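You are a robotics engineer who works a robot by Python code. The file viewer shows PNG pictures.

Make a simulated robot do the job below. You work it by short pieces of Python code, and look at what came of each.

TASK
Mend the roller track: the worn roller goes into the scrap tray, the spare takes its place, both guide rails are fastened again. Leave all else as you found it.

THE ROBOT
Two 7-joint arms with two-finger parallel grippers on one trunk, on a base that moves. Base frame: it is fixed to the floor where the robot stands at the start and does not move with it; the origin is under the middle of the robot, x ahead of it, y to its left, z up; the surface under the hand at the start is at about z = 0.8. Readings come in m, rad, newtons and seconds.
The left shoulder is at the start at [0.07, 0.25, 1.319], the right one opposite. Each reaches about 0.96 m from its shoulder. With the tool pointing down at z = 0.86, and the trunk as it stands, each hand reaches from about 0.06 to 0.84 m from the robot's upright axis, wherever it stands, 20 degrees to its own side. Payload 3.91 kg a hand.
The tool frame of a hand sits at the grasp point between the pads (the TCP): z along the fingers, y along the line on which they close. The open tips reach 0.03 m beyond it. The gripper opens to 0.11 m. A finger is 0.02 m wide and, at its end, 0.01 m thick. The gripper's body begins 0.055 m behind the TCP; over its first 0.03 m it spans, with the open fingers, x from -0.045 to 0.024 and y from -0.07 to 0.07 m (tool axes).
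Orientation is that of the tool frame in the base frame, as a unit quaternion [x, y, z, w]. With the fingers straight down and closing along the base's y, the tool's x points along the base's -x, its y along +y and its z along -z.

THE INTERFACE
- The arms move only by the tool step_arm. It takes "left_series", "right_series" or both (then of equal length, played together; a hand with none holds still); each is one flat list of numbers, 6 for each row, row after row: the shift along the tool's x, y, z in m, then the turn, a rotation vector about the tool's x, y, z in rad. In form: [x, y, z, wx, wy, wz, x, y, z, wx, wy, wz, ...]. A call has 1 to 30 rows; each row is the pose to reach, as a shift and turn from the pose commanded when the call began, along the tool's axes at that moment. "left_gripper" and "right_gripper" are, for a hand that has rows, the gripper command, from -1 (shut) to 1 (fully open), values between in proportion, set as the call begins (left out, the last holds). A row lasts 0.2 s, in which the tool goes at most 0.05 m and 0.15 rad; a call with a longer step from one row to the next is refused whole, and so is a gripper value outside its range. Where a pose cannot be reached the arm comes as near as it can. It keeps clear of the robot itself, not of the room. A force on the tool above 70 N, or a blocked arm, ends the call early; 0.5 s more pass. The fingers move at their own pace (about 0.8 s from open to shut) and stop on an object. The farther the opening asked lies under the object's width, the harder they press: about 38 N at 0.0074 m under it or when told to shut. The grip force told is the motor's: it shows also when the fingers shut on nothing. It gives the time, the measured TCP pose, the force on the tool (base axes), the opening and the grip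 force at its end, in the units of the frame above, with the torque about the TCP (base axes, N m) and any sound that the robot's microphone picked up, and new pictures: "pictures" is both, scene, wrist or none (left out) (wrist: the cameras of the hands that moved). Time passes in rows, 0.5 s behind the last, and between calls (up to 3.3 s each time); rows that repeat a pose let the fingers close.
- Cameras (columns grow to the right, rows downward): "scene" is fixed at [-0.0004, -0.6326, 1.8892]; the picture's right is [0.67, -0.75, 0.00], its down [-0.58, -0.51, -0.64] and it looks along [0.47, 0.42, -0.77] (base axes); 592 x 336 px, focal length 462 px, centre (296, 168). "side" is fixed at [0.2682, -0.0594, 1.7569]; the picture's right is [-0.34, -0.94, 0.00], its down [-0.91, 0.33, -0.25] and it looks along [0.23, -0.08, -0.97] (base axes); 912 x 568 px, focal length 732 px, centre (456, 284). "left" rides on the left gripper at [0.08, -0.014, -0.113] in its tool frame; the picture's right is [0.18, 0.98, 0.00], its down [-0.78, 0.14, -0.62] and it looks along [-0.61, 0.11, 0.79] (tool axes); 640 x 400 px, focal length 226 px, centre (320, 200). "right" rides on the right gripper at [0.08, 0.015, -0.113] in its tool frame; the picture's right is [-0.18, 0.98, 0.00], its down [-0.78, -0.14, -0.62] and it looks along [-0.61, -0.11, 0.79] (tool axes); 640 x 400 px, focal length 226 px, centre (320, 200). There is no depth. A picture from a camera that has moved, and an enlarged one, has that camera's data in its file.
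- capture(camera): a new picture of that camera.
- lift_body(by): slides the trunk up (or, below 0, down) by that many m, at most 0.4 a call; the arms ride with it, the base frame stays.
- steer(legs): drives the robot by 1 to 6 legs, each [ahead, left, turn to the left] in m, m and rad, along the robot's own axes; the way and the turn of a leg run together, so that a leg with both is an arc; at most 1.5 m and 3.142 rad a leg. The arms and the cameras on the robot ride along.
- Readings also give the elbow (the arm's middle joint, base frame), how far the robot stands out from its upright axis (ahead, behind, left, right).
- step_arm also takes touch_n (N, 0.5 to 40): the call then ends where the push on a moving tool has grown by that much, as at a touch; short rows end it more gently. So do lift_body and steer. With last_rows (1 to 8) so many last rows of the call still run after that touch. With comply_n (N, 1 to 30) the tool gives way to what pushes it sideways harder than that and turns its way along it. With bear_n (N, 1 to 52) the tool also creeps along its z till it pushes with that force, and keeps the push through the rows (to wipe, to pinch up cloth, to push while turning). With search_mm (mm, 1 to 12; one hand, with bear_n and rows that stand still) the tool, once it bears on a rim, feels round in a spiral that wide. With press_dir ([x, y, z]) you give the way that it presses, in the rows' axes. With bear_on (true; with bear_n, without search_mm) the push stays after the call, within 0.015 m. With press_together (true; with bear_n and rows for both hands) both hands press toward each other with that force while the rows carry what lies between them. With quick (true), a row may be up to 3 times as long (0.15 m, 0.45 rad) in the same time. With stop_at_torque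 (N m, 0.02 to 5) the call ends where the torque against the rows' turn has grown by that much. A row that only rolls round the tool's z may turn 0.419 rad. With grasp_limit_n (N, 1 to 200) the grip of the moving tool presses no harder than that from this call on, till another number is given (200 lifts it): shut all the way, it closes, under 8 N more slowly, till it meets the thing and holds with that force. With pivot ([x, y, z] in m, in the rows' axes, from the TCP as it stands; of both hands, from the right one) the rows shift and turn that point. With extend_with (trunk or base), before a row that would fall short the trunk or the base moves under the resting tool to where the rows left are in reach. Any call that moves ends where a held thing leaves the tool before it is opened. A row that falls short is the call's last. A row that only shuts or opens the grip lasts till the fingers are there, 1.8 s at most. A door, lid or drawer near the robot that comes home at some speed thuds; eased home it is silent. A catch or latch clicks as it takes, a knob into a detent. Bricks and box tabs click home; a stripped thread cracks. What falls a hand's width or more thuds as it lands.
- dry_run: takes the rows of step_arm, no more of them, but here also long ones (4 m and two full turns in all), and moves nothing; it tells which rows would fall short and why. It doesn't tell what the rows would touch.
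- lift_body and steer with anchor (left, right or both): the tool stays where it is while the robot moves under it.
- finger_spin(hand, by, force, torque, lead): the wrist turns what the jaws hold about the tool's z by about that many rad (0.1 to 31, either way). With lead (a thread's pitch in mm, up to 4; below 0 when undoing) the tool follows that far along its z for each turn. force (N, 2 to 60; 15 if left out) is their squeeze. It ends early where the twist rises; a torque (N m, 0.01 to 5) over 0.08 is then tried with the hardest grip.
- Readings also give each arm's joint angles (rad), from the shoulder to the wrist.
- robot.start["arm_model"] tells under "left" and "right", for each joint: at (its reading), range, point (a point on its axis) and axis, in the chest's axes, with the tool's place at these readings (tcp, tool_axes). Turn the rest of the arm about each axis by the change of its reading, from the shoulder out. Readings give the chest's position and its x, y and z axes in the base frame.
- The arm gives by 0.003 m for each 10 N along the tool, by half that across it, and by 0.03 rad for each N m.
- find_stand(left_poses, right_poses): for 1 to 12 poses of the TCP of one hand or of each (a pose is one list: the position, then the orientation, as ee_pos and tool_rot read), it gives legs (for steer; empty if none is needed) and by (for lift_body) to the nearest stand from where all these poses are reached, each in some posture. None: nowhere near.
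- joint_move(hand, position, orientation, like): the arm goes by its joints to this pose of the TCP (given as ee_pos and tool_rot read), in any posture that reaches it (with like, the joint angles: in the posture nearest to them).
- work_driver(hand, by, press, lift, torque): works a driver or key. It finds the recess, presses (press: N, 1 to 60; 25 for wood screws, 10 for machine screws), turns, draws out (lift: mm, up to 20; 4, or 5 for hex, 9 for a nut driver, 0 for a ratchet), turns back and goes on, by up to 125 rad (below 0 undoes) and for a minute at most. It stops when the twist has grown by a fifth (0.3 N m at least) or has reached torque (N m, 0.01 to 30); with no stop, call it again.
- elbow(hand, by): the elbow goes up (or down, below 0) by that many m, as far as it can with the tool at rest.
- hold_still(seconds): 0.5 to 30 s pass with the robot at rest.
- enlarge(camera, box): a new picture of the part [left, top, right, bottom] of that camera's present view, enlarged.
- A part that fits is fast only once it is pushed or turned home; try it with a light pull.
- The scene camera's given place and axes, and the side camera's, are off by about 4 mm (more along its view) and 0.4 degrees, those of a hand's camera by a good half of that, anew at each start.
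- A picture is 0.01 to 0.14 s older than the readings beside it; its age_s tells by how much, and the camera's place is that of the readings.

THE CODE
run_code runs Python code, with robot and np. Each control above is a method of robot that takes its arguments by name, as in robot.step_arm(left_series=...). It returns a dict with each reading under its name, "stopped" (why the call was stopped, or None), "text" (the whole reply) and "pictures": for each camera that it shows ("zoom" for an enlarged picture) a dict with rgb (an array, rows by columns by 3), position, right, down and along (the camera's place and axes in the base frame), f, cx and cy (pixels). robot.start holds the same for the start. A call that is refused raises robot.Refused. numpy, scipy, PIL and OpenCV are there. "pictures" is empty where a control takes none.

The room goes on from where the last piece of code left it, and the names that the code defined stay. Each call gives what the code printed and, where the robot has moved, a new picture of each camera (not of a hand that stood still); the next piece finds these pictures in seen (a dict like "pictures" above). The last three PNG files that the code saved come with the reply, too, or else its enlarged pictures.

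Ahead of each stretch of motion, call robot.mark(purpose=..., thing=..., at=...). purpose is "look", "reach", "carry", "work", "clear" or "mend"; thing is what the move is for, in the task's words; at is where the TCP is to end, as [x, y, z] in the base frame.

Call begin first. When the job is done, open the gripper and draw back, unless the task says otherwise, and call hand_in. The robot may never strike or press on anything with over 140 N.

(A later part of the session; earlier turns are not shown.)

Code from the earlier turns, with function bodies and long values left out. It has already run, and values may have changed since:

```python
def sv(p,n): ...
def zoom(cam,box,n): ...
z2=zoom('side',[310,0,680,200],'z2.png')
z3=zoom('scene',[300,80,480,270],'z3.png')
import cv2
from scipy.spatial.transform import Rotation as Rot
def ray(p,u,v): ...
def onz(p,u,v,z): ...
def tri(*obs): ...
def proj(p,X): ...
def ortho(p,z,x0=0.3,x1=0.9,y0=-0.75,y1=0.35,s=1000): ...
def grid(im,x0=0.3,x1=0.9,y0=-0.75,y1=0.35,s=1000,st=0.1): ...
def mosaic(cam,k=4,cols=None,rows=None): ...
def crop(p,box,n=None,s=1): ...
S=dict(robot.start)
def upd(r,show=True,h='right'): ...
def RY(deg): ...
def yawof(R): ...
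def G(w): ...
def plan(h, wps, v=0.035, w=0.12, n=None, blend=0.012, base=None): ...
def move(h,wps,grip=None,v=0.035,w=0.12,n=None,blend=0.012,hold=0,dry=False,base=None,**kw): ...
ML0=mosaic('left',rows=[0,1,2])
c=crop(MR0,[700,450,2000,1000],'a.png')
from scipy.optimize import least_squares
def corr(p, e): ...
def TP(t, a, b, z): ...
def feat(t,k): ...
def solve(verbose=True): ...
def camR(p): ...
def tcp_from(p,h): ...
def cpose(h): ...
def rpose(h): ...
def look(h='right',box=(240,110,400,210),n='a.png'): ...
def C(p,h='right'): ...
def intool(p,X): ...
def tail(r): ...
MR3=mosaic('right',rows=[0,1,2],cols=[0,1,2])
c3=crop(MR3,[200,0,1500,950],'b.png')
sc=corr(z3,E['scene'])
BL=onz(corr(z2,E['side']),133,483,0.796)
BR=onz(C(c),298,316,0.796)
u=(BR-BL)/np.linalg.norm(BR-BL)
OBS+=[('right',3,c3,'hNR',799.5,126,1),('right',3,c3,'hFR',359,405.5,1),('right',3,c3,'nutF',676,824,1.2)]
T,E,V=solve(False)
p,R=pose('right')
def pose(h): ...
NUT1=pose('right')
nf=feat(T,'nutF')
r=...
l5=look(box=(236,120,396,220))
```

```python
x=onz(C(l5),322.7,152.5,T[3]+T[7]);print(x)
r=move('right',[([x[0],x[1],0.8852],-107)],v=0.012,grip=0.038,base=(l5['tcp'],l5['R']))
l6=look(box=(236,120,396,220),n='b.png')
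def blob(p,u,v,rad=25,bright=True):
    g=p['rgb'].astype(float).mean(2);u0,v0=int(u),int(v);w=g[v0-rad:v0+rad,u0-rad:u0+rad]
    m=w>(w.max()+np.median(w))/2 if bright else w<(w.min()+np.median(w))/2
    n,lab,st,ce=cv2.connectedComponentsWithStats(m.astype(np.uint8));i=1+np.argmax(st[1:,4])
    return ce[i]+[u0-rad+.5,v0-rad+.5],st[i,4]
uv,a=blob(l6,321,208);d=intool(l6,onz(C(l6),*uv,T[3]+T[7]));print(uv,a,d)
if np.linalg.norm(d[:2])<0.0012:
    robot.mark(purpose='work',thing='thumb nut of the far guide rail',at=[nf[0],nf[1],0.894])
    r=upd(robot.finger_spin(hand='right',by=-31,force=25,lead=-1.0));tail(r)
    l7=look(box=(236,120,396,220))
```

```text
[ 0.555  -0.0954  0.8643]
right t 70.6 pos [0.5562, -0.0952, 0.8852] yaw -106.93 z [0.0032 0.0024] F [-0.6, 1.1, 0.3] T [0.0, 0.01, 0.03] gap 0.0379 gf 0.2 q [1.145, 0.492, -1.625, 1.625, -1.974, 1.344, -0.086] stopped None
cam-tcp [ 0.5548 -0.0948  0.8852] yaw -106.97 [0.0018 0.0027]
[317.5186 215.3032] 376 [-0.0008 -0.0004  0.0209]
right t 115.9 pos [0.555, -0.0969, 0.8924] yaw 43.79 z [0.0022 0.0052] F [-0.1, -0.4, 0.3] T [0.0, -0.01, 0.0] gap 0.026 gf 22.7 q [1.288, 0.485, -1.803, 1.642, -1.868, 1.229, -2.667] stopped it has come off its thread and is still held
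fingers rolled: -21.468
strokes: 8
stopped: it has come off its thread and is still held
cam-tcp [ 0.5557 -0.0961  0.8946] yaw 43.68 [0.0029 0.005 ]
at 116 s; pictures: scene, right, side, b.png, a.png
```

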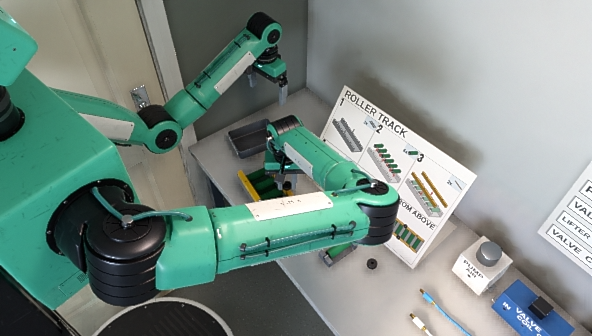

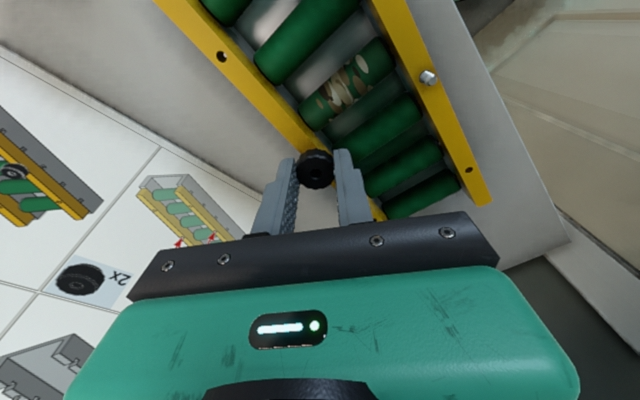

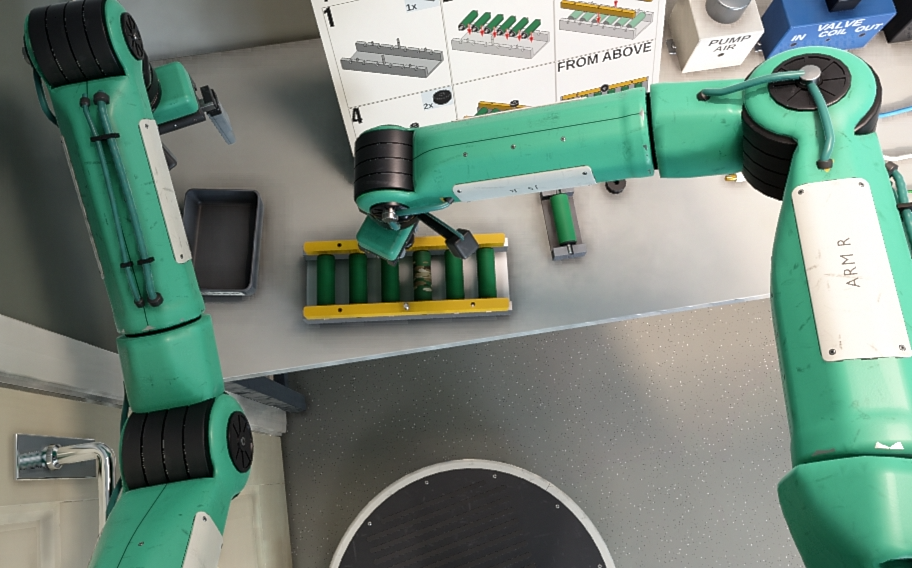

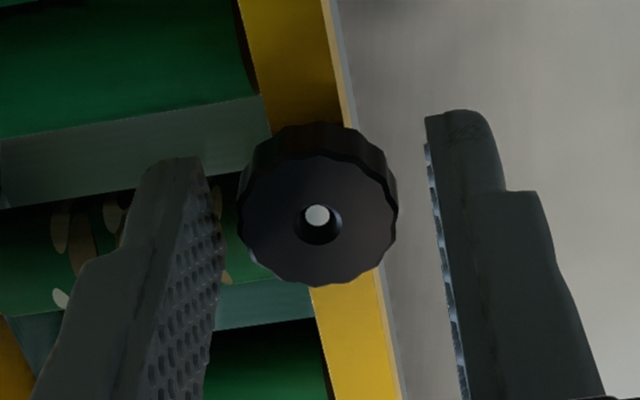

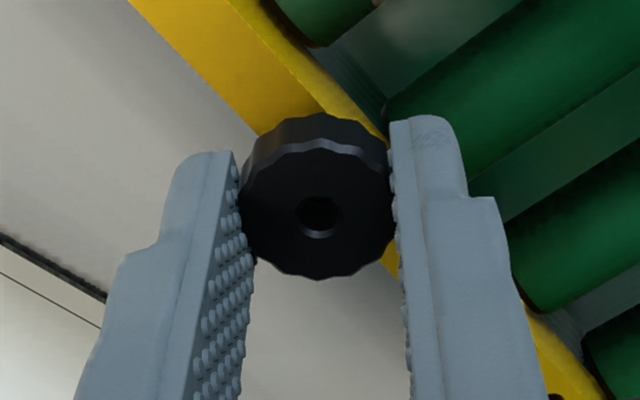

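```python
MR5=mosaic('right',rows=[0,1,2],cols=[0,1,2,3])
robot.mark(purpose='carry',thing='thumb nut of the far guide rail',at=[0.505,-0.40,0.834])
p,R=pose('right')
r=move('right',[(p+[0,0,0.03],None),([0.508,-0.385,0.89],-15),([0.505,-0.40,0.841],-17)],blend=0.006)
r=move('right',[([0.505,-0.40,0.828],-17)],v=0.003,touch_n=2.5);tail(r)
NUT2=pose('right');print(NUT2[0])
if r['stopped'] and NUT2[0][2]<0.837:
    robot.mark(purpose='clear',thing='thumb nut of the far guide rail',at=[0.505,-0.40,0.87])
    r=upd(robot.step_arm(right_series=[0]*6,right_gripper=G(0.038)))
    nn=feat(T,'nutN')
    robot.mark(purpose='reach',thing='near guide rail',at=[nn[0],nn[1],0.87])
    r=move('right',[(NUT2[0]+[0,0,0.04],None),([0.50,-0.35,0.92],-30),([nn[0],nn[1]-.01,0.925],-105),([nn[0],nn[1],0.897],-107.13)],blend=0.008)
    l8=look(box=(236,120,396,220));print(proj(C(l8),feat(T,'studN')))
    MR6=mosaic('right',rows=[0,1,2],cols=[1,2]);c6=crop(MR6,[900,0,1920,1000],'b.png')
    for k in('studN','studF','hNL','hNR','hFL'): print(k,proj(C(c6),feat(T,k)))
# rail height from the turned view
for uv in((163,16),(204,66),(289,30)):
    o,d=ray(C(c3),*uv);n=TP(T,0,1,0)-TP(T,0,0,0);print([o+d*((TP(T,0,b,0)-o)@n)/(d@n) for b in(0.035,0.0366)])
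```

```text
right t 119.1 pos [0.5051, -0.3994, 0.8388] yaw -16.68 z [ 0.0034 -0.0045] F [-0.5, -0.2, 0.2] T [0.03, -0.05, 0.01] gap 0.0259 gf 29.5 q [1.148, 1.08, -1.791, 1.705, -1.895, 1.025, -2.105] stopped None
right t 120.7 pos [0.505, -0.3993, 0.8322] yaw -17.25 z [-0.0056  0.0029] F [0.0, -0.2, 0.7] T [0.01, 0.0, 0.0] gap 0.0259 gf 30.1 q [1.138, 1.073, -1.789, 1.686, -1.883, 1.014, -2.114] stopped stopped in row 6 (right hand): the force on the tool changed by as much as was asked; the commanded pose now lies on the row's line, as far along as the tool got
stopped in row 6 (right hand): the force on the tool changed by as much as was asked; the commanded pose now lies on the row's line, as far along as the tool got
[ 0.5054 -0.3998  0.8325]
right t 121.3 pos [0.5049, -0.4004, 0.8319] yaw -17.25 z [-0.0053  0.0049] F [-0.4, 0.4, -0.6] T [-0.02, 0.02, -0.02] gap 0.038 gf 0.0 q [1.138, 1.075, -1.789, 1.686, -1.881, 1.012, -2.117] stopped None
right t 125.1 pos [0.4714, -0.0693, 0.8996] yaw -106.67 z [0.0048 0.0036] F [-0.2, 0.1, 0.4] T [0.0, -0.01, 0.0] gap 0.038 gf 0.1 q [1.079, 0.508, -1.604, 1.871, -2.075, 1.44, 0.124] stopped None
cam-tcp [ 0.4704 -0.0701  0.8996] yaw -106.75 [0.0037 0.0031]
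[330.9518 169.0694]
studN [374.9518 649.0694]
studF [865.5792 571.6776]
hNL [266.5069  68.9695]
hNR [434.8884 920.764 ]
hFL [925.7419 -83.1057]
[array([ 0.5076, -0.2216,  0.8374]), array([ 0.5089, -0.2229,  0.835 ])]
[array([ 0.5094, -0.2158,  0.8375]), array([ 0.5107, -0.217 ,  0.8351])]
[array([ 0.5077, -0.2211,  0.8121]), array([ 0.509 , -0.2224,  0.8094])]
at 125 s; pictures: scene, right, side, a.png, b.png
```

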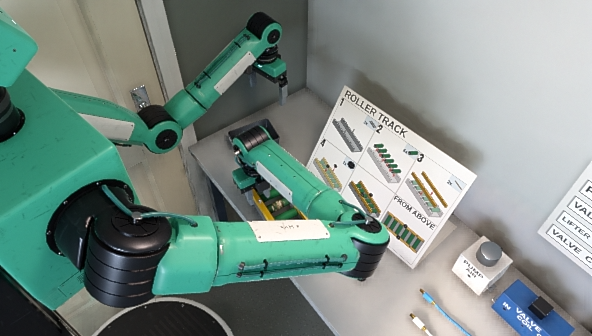

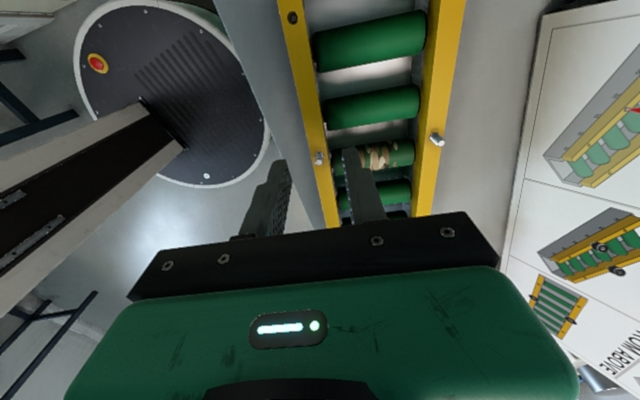

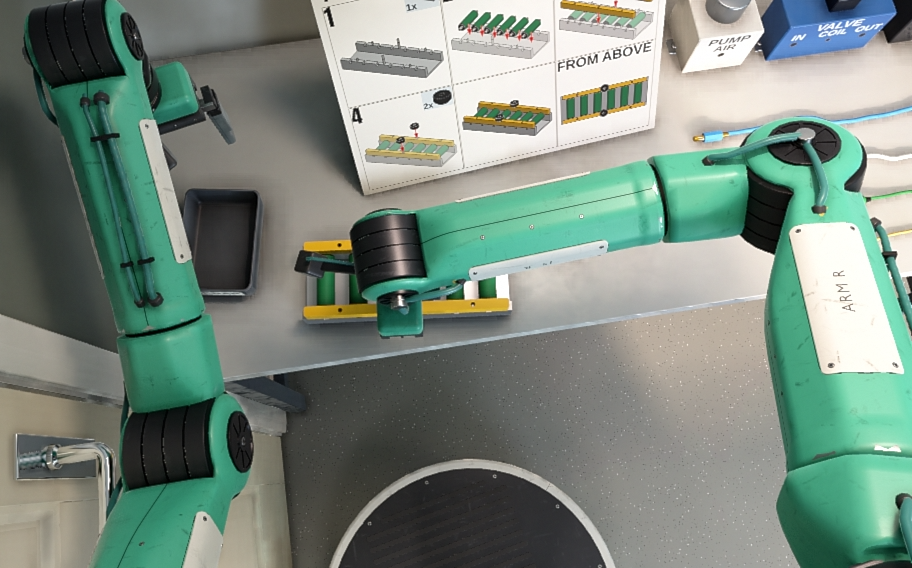

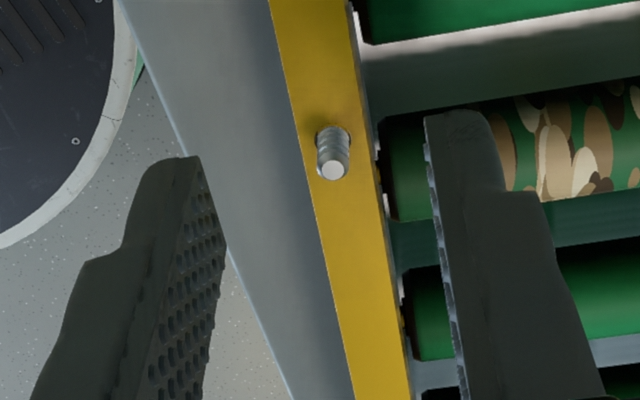

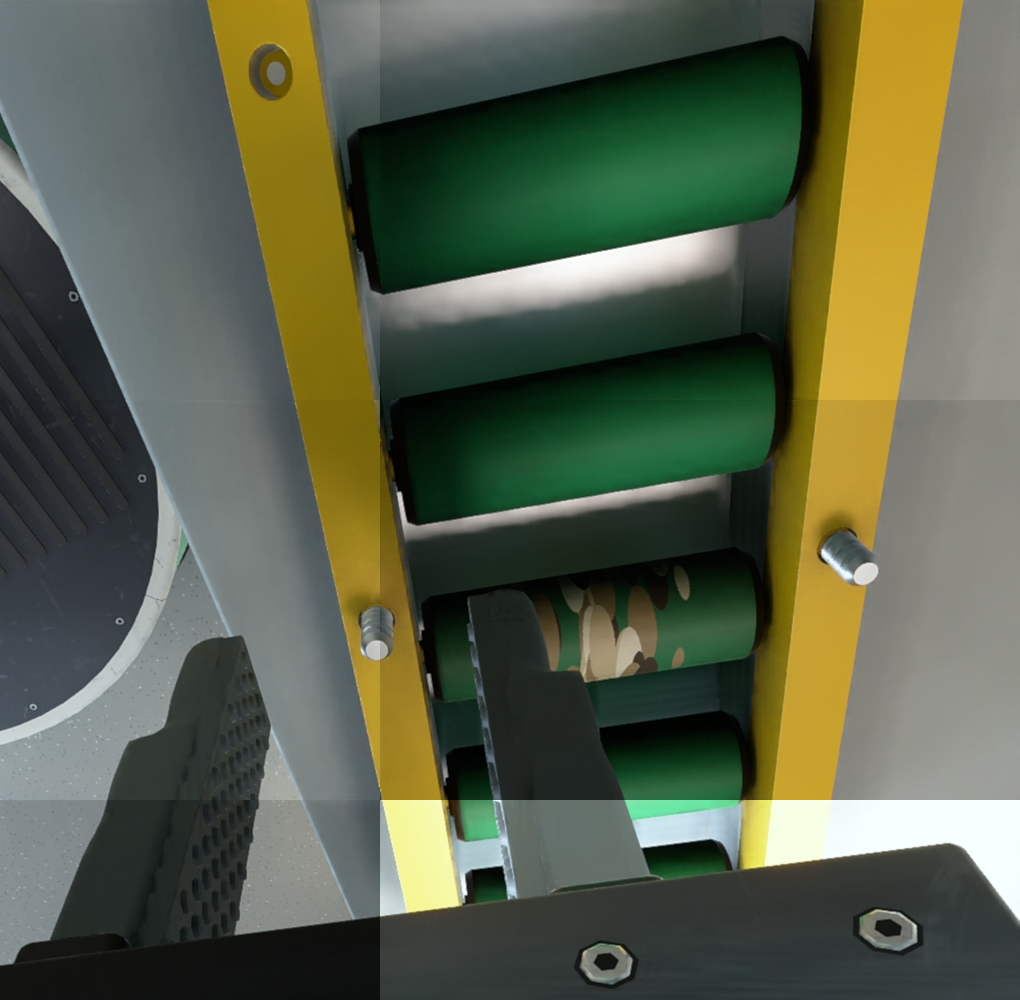

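```python
def pnp(p,obs,h='right',sp=0.0008,sr=0.002):
    # obs: (picture of the same stand, 3D point or name, u, v); gives the TCP in the track's fit frame
    t0,R0=tcp_from(p,h)
    def mv(q,e):
        q=dict(C(q,h));D=Rot.from_rotvec(e[3:]);q['position']=t0+e[:3]+D.apply(q['position']-t0)
        for k in('right','down','along'): q[k]=D.apply(q[k])
        return q
    def res(e):
        r=[]
        for q,X,u,v in obs:
            if isinstance(X,str): X=feat(T,X)
            r+=list((proj(mv(q,e),X)-[u,v])/(q['f']/1100))
        return np.r_[r,e[:3]/sp,e[3:]/sr]
    s=least_squares(res,np.zeros(6),x_scale=1e-3);e=s.x
    t,R=t0+e[:3],Rot.from_rotvec(e[3:])*R0
    print('pnp',t,'yaw %.2f'%yawof(R),R.as_matrix()[:2,2],'e',e,'res',np.round(s.fun[:-6],1))
    return t,R,(lambda q:mv(q,e))
t,R,fx=pnp(c6,[(c6,'studN',376,649.5),(c6,'studF',866.3,573),(c6,'hNL',271,71.5)])
YT=np.degrees(T[2])
r=move('right',[([nn[0],nn[1],0.885],YT-90),([nn[0],nn[1],0.8715],YT-90)],v=0.008,blend=.004,grip=0.026,base=(t,R))
MR7=mosaic('right',rows=[0,1,2],cols=[1,2]);c7=crop(MR7,[900,0,1920,1000],'b.png')
for k in('studN','studF','hNL'): print(k,proj(C(c7),feat(T,k)))
```

```text
pnp [ 0.4703 -0.0697  0.8999] yaw -106.66 [0.0035 0.0036] e [-0.0002  0.0004  0.0003  0.0005  0.0002  0.0016] res [ 1.  -0.  -0.2  0.2 -0.7 -0.1]
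right t 126.6 pos [0.4732, -0.0711, 0.8712] yaw -107.41 z [-0.0004 -0.0028] F [0.4, 0.2, -0.2] T [0.02, 0.01, -0.04] gap 0.0261 gf 0.0 q [1.045, 0.497, -1.623, 1.813, -2.105, 1.403, 0.108] stopped None
studN [355.4705 742.386 ]
studF [934.2762 652.7285]
hNL [204.8387  63.9381]
at 127 s; pictures: scene, right, side, b.png
```

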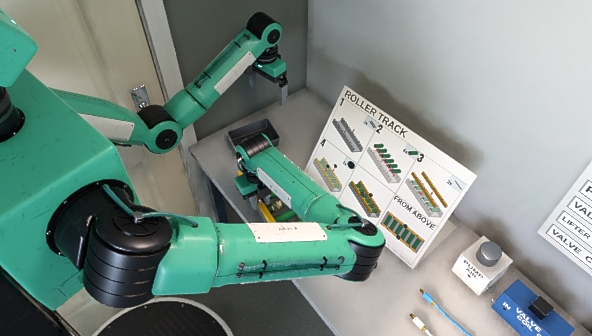

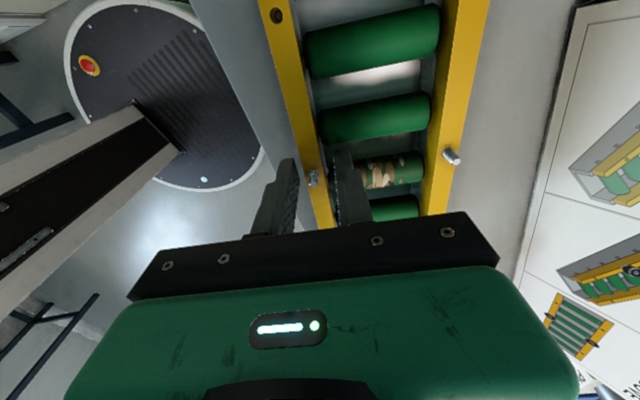

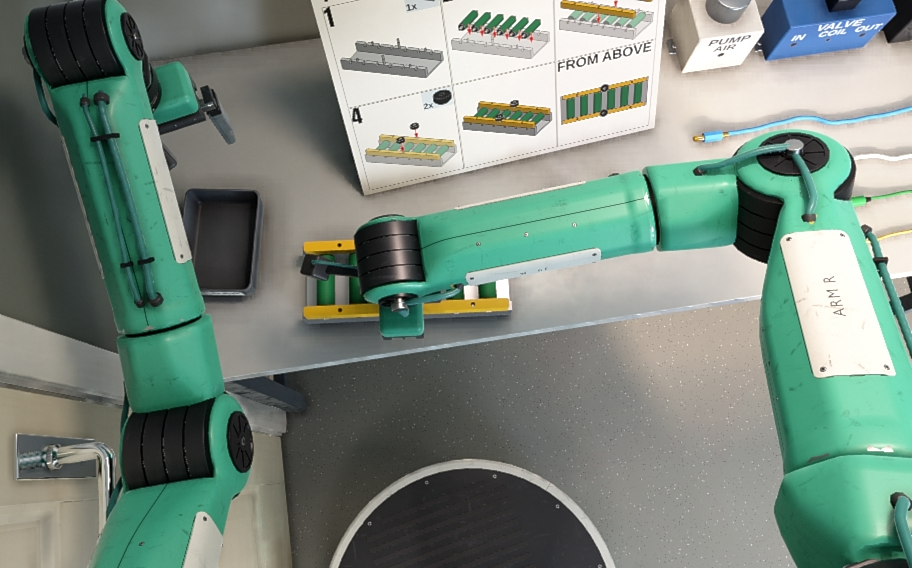

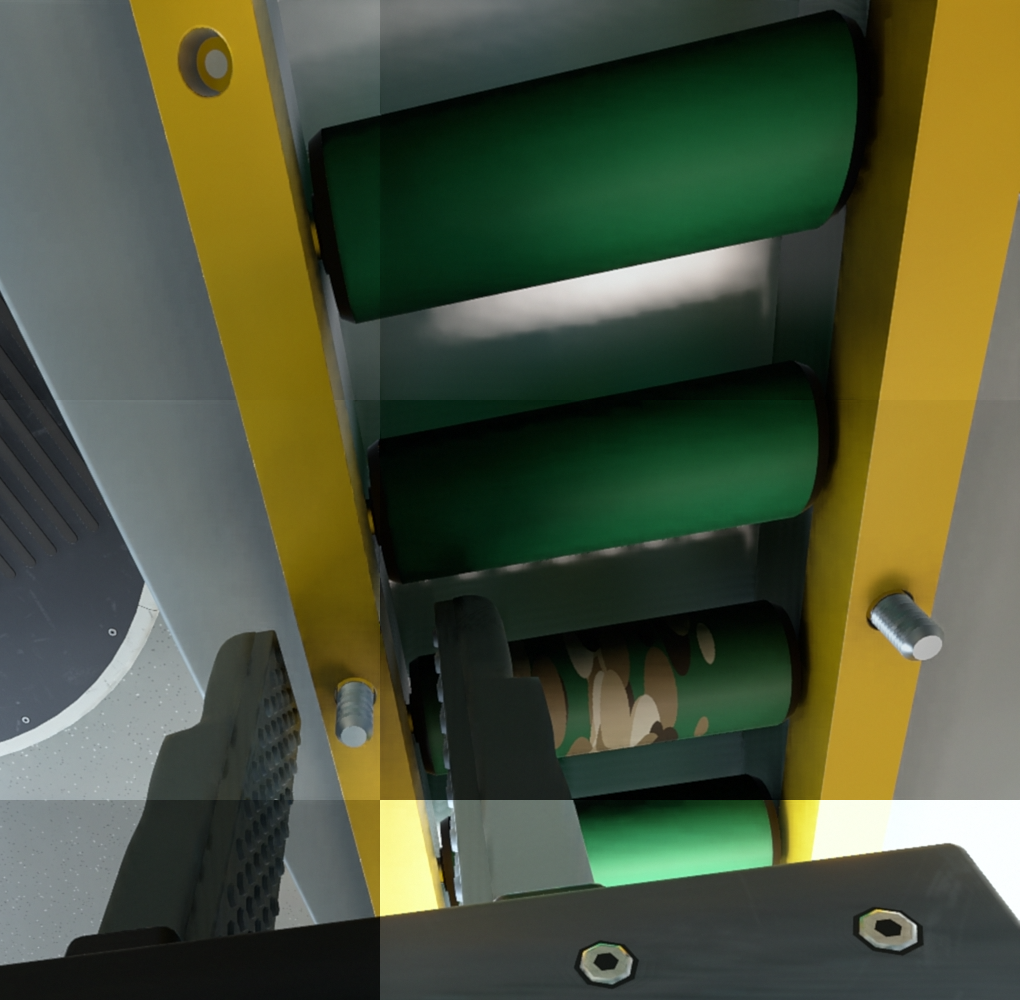

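```python
t,R,fx=pnp(c7,[(c7,'studN',354,737),(c7,'studF',927.5,647),(c7,'hNL',205.3,62.5)])
print(R.inv().apply(feat(T,'studN')-t),R.inv().apply(feat(T,'hNL')-t))
r=upd(robot.step_arm(right_series=[0]*6,right_gripper=-1,grasp_limit_n=30))
robot.mark(purpose='carry',thing='near guide rail',at=[0.40,-0.385,0.834])
p,R=pose('right')
r=move('right',[(p+[0,0,0.036],None)],v=0.005,touch_n=8);tail(r)
MR8=mosaic('right',rows=[0,1,2],cols=[1,2]);c8=crop(MR8,[900,0,1920,1000],'b.png')
s8=zoom('side',[290,210,530,340],'a.png')
```

```text
pnp [ 0.4732 -0.0716  0.8708] yaw -107.28 [ 0.0016 -0.0038] e [ 0.0002 -0.0002  0.0014 -0.0001 -0.001   0.0008] res [ 0.1 -0.5  0.5  0.4 -0.4  0.2]
[ 0.0006 -0.0011  0.0066] [ 0.0847 -0.0014  0.0183]
right t 127.6 pos [0.4737, -0.07, 0.8702] yaw -107.41 z [-0.0004 -0.0028] F [-2.4, -0.3, 1.0] T [0.1, 0.06, -0.06] gap 0.0125 gf 26.8 q [1.045, 0.496, -1.623, 1.812, -2.103, 1.403, 0.108] stopped None
right t 130.1 pos [0.4745, -0.0712, 0.9059] yaw -107.41 z [ 0.0056 -0.0009] F [-0.5, -0.2, -1.4] T [0.0, 0.0, -0.03] gap 0.0125 gf 26.6 q [1.086, 0.513, -1.593, 1.876, -2.063, 1.456, 0.129] stopped None
chest axes: [[1.0, 0.0, -0.0043], [0.0, 1.0, 0.0006], [0.0043, -0.0006, 1.0]]
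at 130 s; pictures: scene, right, side, b.png, a.png
```

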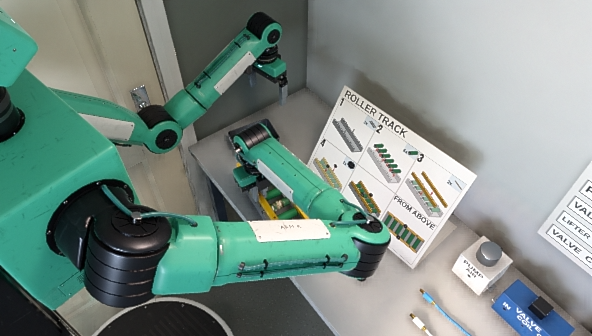

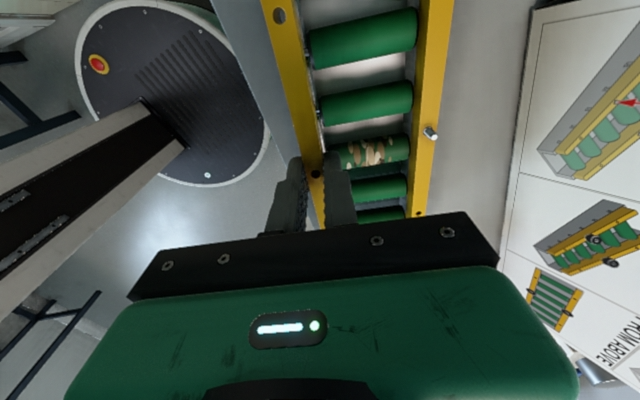

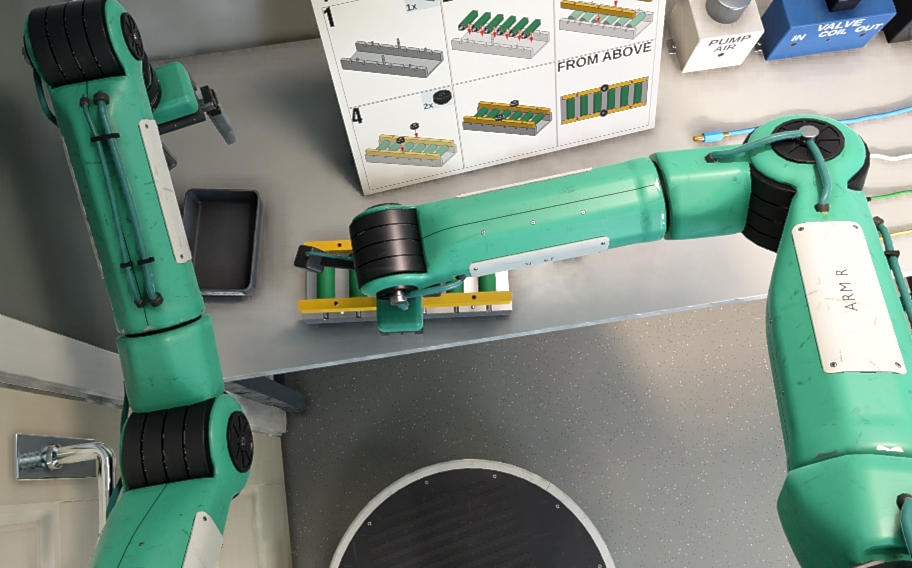

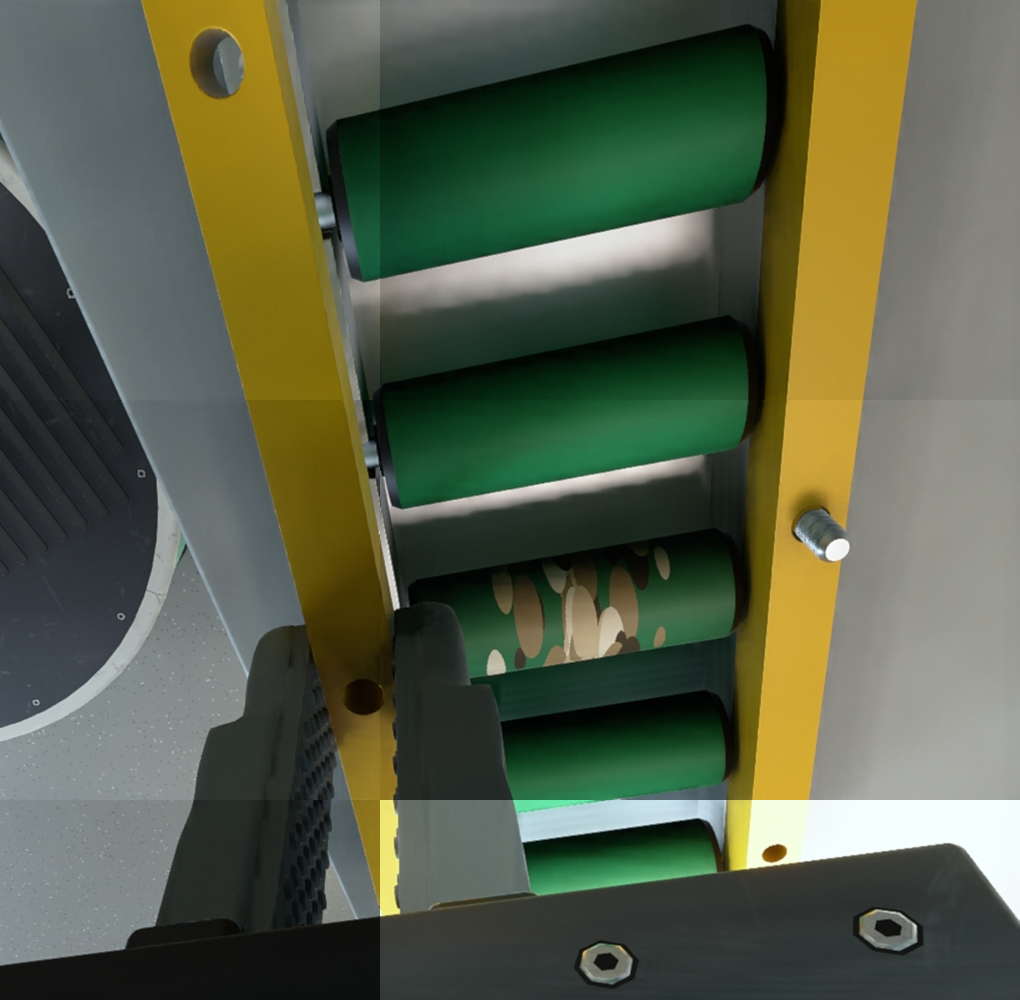

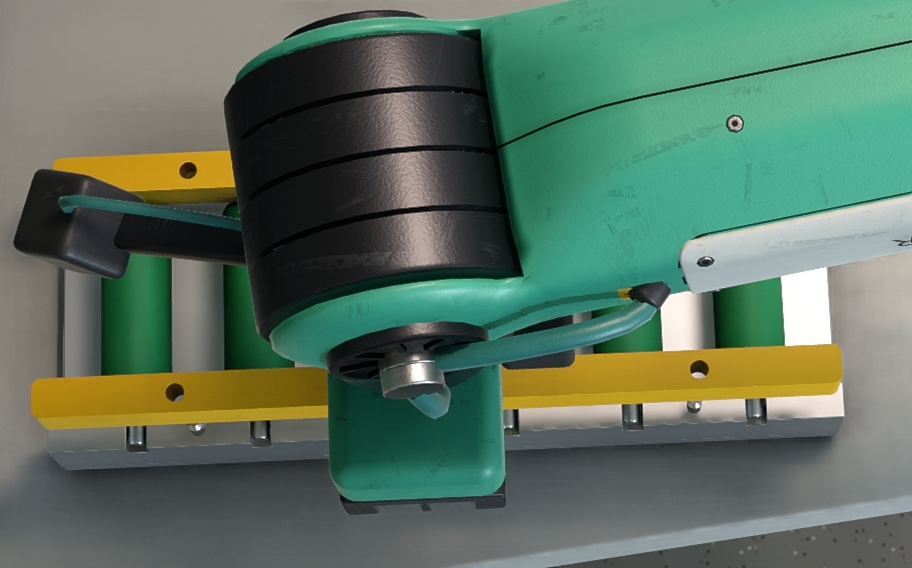

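```python
def tail(r):
    t=r['text'];x=t[t.find('chest axes'):].split('\n',1)
    if len(x)>1: print(x[1][:600])
    if not t.startswith('clock'): print(t[:t.find('clock')])
    for l in t.split('\n'):
        if 'sound' in l or 'heard' in l: print(l)
r=move('right',[([0.44,-0.16,0.91],-105),([0.393,-0.383,0.88],-100),([0.392,-0.385,0.842],-100)],blend=0.008)
r=move('right',[([0.392,-0.385,0.828],-100)],v=0.003,touch_n=2.5);tail(r)
RAIL1=pose('right');print(RAIL1[0])
l9=look(box=(160,0,480,200),n='a.png')
if r['stopped'] and RAIL1[0][2]<0.8365:
    robot.mark(purpose='clear',thing='near guide rail',at=[0.392,-0.385,0.87])
    r=upd(robot.step_arm(right_series=[0]*6,right_gripper=G(0.026)))
    robot.mark(purpose='reach',thing='far guide rail',at=[nf[0],nf[1],0.8715])
    r=move('right',[(RAIL1[0]+[0,0,0.04],None),([0.43,-0.32,0.915],-102),([nf[0]-.005,nf[1]-.01,0.92],YT-90),([nf[0],nf[1],0.893],YT-90)],blend=0.008)
    MR9=mosaic('right',rows=[0,1,2],cols=[0,1,2]);c9=crop(MR9,[500,0,1520,1000],'b.png')
    for k in('studN','studF','hFR','hFL','pinNL'): print(k,proj(C(c9),feat(T,k)))
```

```text
right t 133.4 pos [0.3919, -0.3853, 0.8437] yaw -99.98 z [-0.0041  0.0018] F [0.6, 0.0, 0.0] T [0.03, 0.06, 0.0] gap 0.0125 gf 27.4 q [0.934, 1.253, -1.677, 2.014, -2.115, 1.042, -0.473] stopped None
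right t 134.9 pos [0.393, -0.3856, 0.8359] yaw -99.98 z [-0.0043 -0.001 ] F [0.7, -0.7, 0.6] T [-0.06, 0.02, 0.01] gap 0.0125 gf 27.2 q [0.951, 1.239, -1.71, 1.995, -2.117, 1.025, -0.468] stopped stopped in row 5 (right hand): the force on the tool changed by as much as was asked; the commanded pose now lies on the row's line, as far along as the tool got
stopped in row 5 (right hand): the force on the tool changed by as much as was asked; the commanded pose now lies on the row's line, as far along as the tool got
[ 0.3922 -0.3849  0.8361]
cam-tcp [ 0.3913 -0.3842  0.8364] yaw -100.03 [-0.005   0.0002]
right t 135.6 pos [0.3923, -0.3851, 0.8366] yaw -99.82 z [-0.0043 -0.001 ] F [-0.2, 0.3, 0.7] T [0.0, 0.01, -0.01] gap 0.0257 gf 0.1 q [0.951, 1.239, -1.71, 1.997, -2.119, 1.025, -0.468] stopped None
right t 138.7 pos [0.5548, -0.0982, 0.8926] yaw -107.09 z [ 0.0028 -0.0004] F [0.0, -0.1, 0.8] T [0.03, -0.01, 0.01] gap 0.0257 gf 0.1 q [1.127, 0.501, -1.581, 1.639, -1.986, 1.379, -0.093] stopped None
studN [308.6817 736.3953]
studF [758.2747 664.6331]
hFR [826.1108 937.4708]
hFL [635.8782  64.8662]
pinNL [ 83.9307 199.8799]
at 139 s; pictures: scene, right, side, a.png, b.png
```

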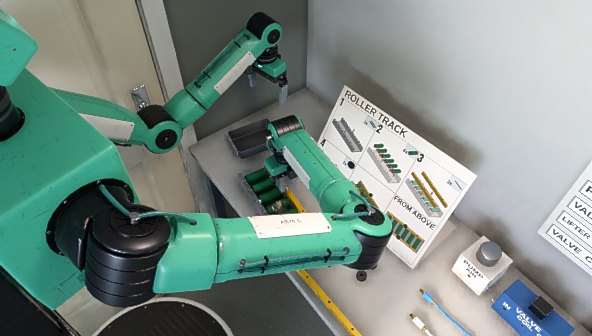

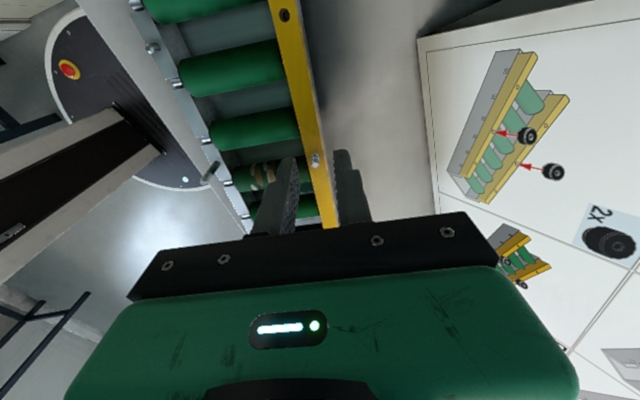

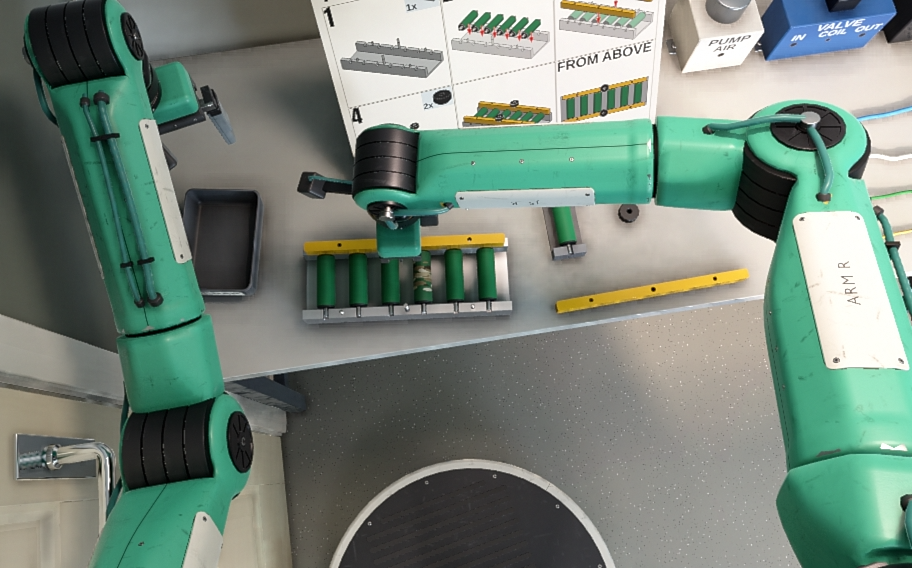

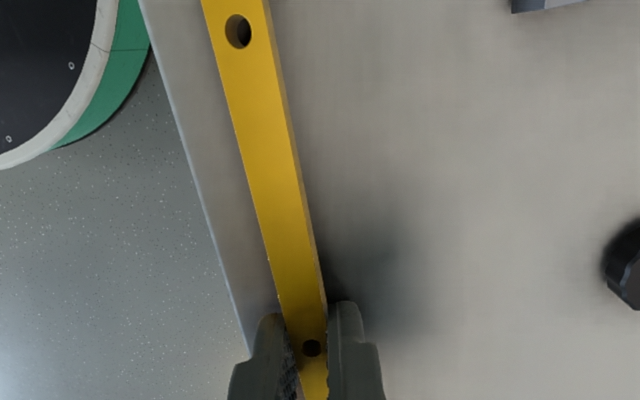

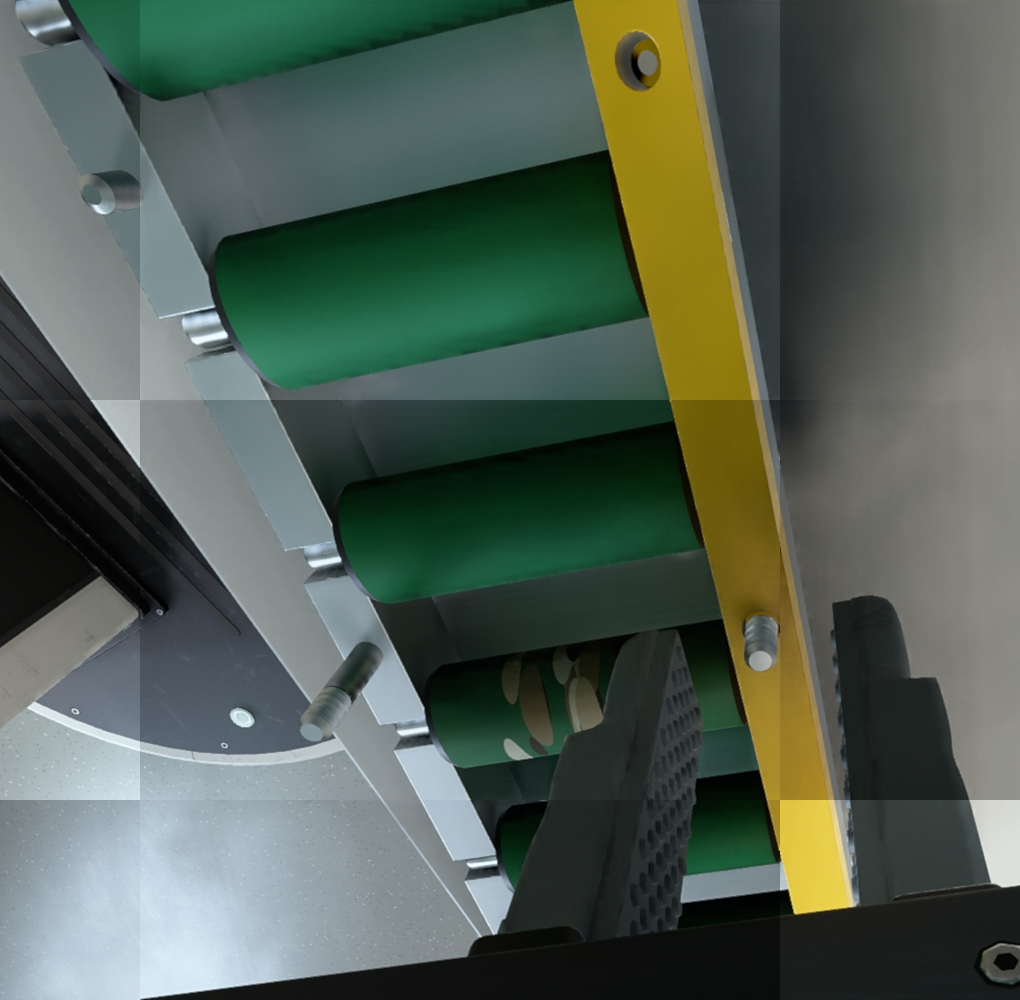

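```python
t,R,fx9=pnp(c9,[(c9,'studN',311.7,733),(c9,'studF',760.3,661),(c9,'hFL',638.5,60.7)])
r=move('right',[([nf[0],nf[1],0.882],YT-90),([nf[0],nf[1],0.8715],YT-90)],v=0.008,blend=.004,base=(t,R))
l10=look(box=(160,0,480,200),n='a.png')
r=upd(robot.step_arm(right_series=[0]*6,right_gripper=-1,grasp_limit_n=30))
robot.mark(purpose='carry',thing='far guide rail',at=[0.43,-0.385,0.835])
p,R=pose('right')
r=move('right',[(p+[0,0,0.036],None)],v=0.005,touch_n=8);tail(r)
MR10=mosaic('right',rows=[0,1,2],cols=[0,1,2]);c10=crop(MR10,[500,0,1520,1000],'b.png')
```

```text
pnp [ 0.5548 -0.0973  0.8938] yaw -107.09 [-0.0003  0.0013] e [-0.0005 -0.0002  0.0005 -0.0001  0.0005 -0.0006] res [-0.4  0.   0.2 -0.   0.1  0.1]
right t 140.0 pos [0.5564, -0.0963, 0.871] yaw -106.99 z [ 0.0056 -0.0008] F [-0.1, 1.0, -0.4] T [-0.04, 0.0, -0.02] gap 0.0257 gf 0.1 q [1.1, 0.485, -1.593, 1.6, -2.011, 1.346, -0.103] stopped None
cam-tcp [ 0.5554 -0.0951  0.8709] yaw -107.04 [0.0039 0.0021]
right t 140.8 pos [0.5563, -0.0965, 0.8708] yaw -107.41 z [ 0.0052 -0.0037] F [-0.1, 0.6, -0.1] T [-0.02, 0.04, -0.03] gap 0.0124 gf 29.4 q [1.1, 0.483, -1.593, 1.599, -2.012, 1.347, -0.094] stopped None
right t 143.3 pos [0.5551, -0.096, 0.9071] yaw -107.41 z [ 0.0056 -0.0009] F [-0.1, 0.1, -0.2] T [-0.01, -0.05, 0.02] gap 0.0124 gf 29.5 q [1.141, 0.504, -1.569, 1.66, -1.977, 1.401, -0.075] stopped None
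at 143 s; pictures: scene, right, side, a.png, b.png
```

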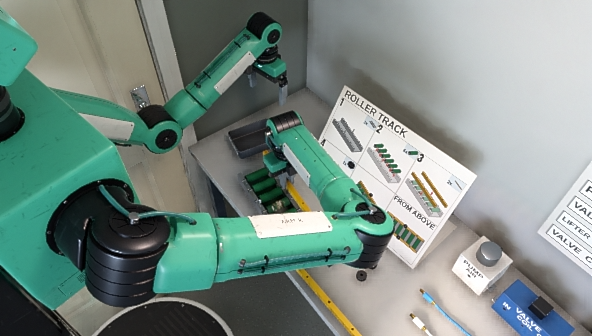

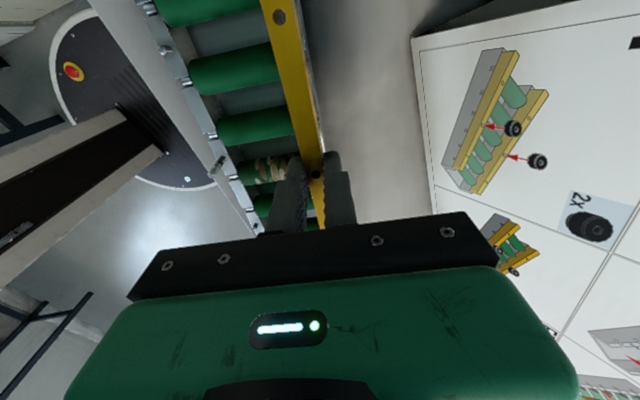

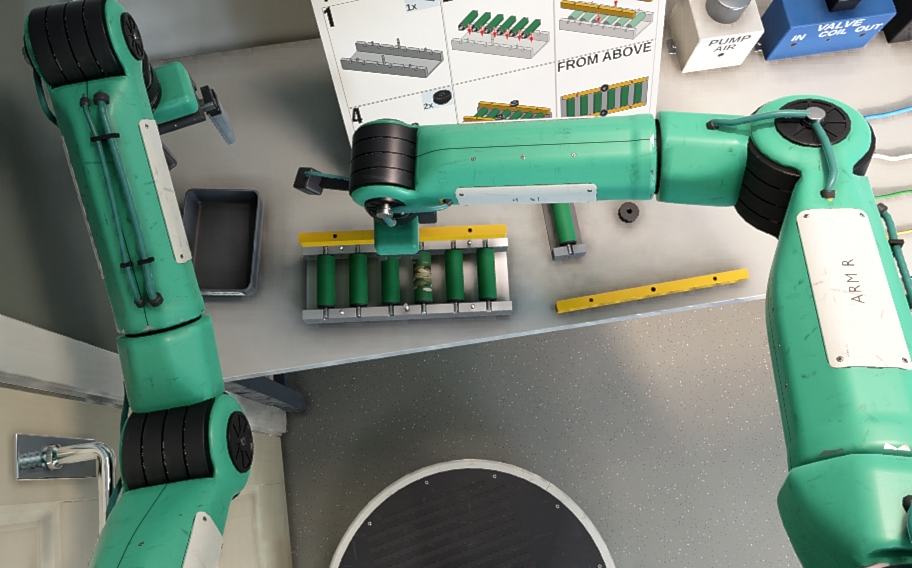

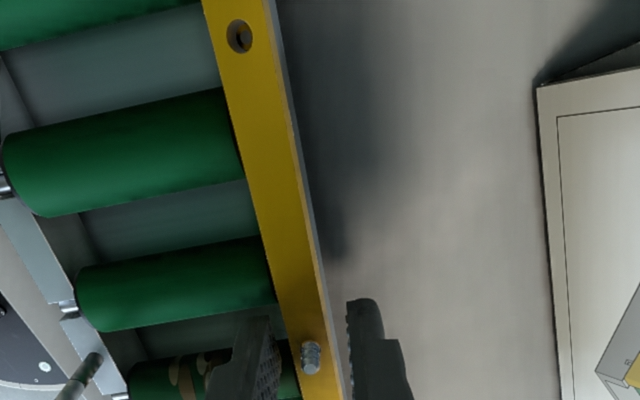

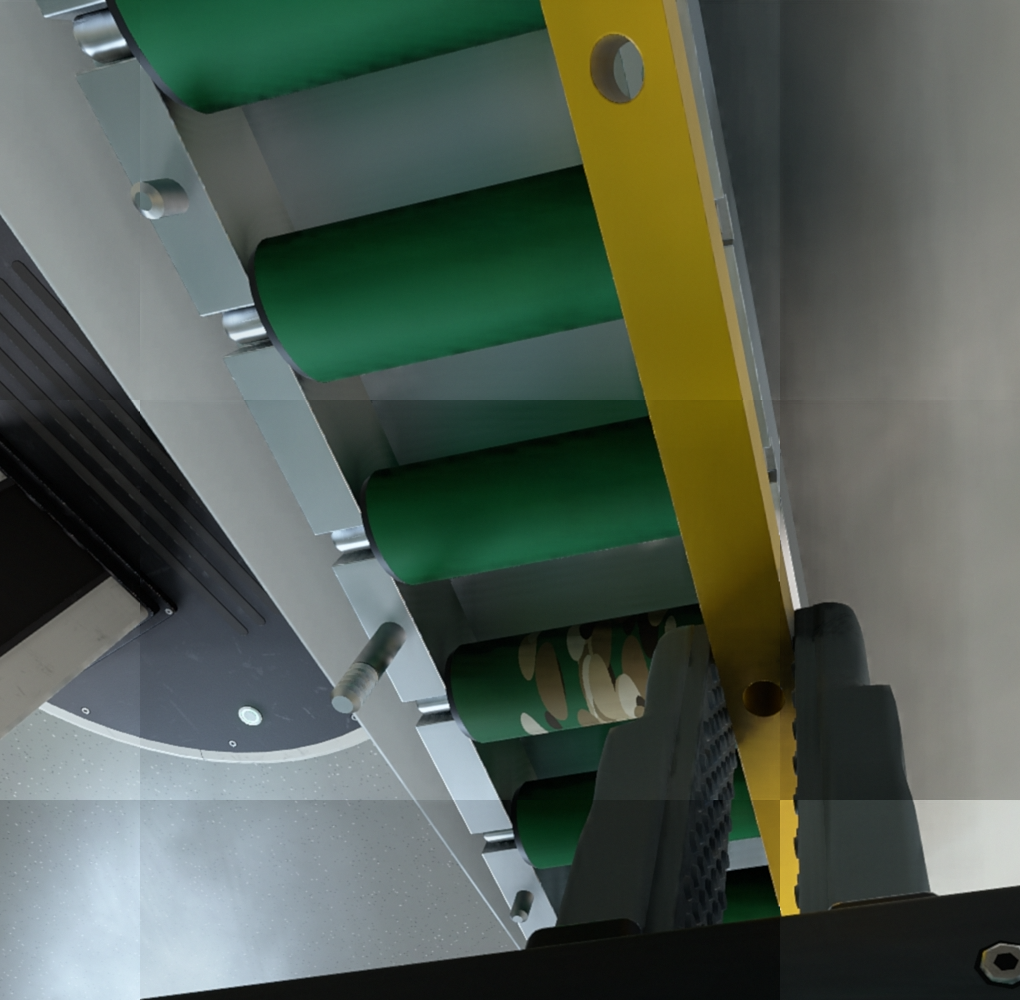

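```python
r=move('right',[([0.51,-0.20,0.915],-105),([0.431,-0.383,0.885],-100),([0.43,-0.385,0.842],-100)],blend=0.008)
r=move('right',[([0.43,-0.385,0.828],-100)],v=0.003,touch_n=2.5);tail(r)
RAIL2=pose('right');print(RAIL2[0])
if r['stopped'] and RAIL2[0][2]<0.8375:
    robot.mark(purpose='clear',thing='far guide rail',at=[0.43,-0.385,0.87])
    r=upd(robot.step_arm(right_series=[0]*6,right_gripper=G(0.026)))
s11=zoom('side',[290,210,530,340],'a.png')
s12=zoom('side',[510,175,630,275],'b.png')
cl0=crop(ML0,[600,0,1900,950],'c.png')
```

```text
right t 146.4 pos [0.4311, -0.3851, 0.8441] yaw -100.14 z [-0.0005 -0.0056] F [0.0, -0.2, -0.8] T [-0.02, -0.01, -0.01] gap 0.0124 gf 29.4 q [0.981, 1.192, -1.667, 1.922, -2.053, 1.063, -0.524] stopped None
right t 148.0 pos [0.433, -0.3854, 0.8371] yaw -100.07 z [0. 0.] F [-0.5, 0.1, -0.4] T [-0.01, 0.01, 0.0] gap 0.0124 gf 29.5 q [0.969, 1.183, -1.669, 1.908, -2.056, 1.051, -0.527] stopped stopped in row 6 (right hand): the force on the tool changed by as much as was asked; the commanded pose now lies on the row's line, as far along as the tool got
stopped in row 6 (right hand): the force on the tool changed by as much as was asked; the commanded pose now lies on the row's line, as far along as the tool got
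[ 0.4315 -0.3846  0.8373]
right t 148.5 pos [0.4333, -0.3856, 0.837] yaw -100.07 z [-0.0013  0.0015] F [0.4, -0.7, 0.2] T [-0.01, 0.02, 0.0] gap 0.0263 gf 0.1 q [0.969, 1.183, -1.667, 1.906, -2.054, 1.051, -0.529] stopped None
at 149 s; pictures: scene, right, side, a.png, b.png, c.png
```

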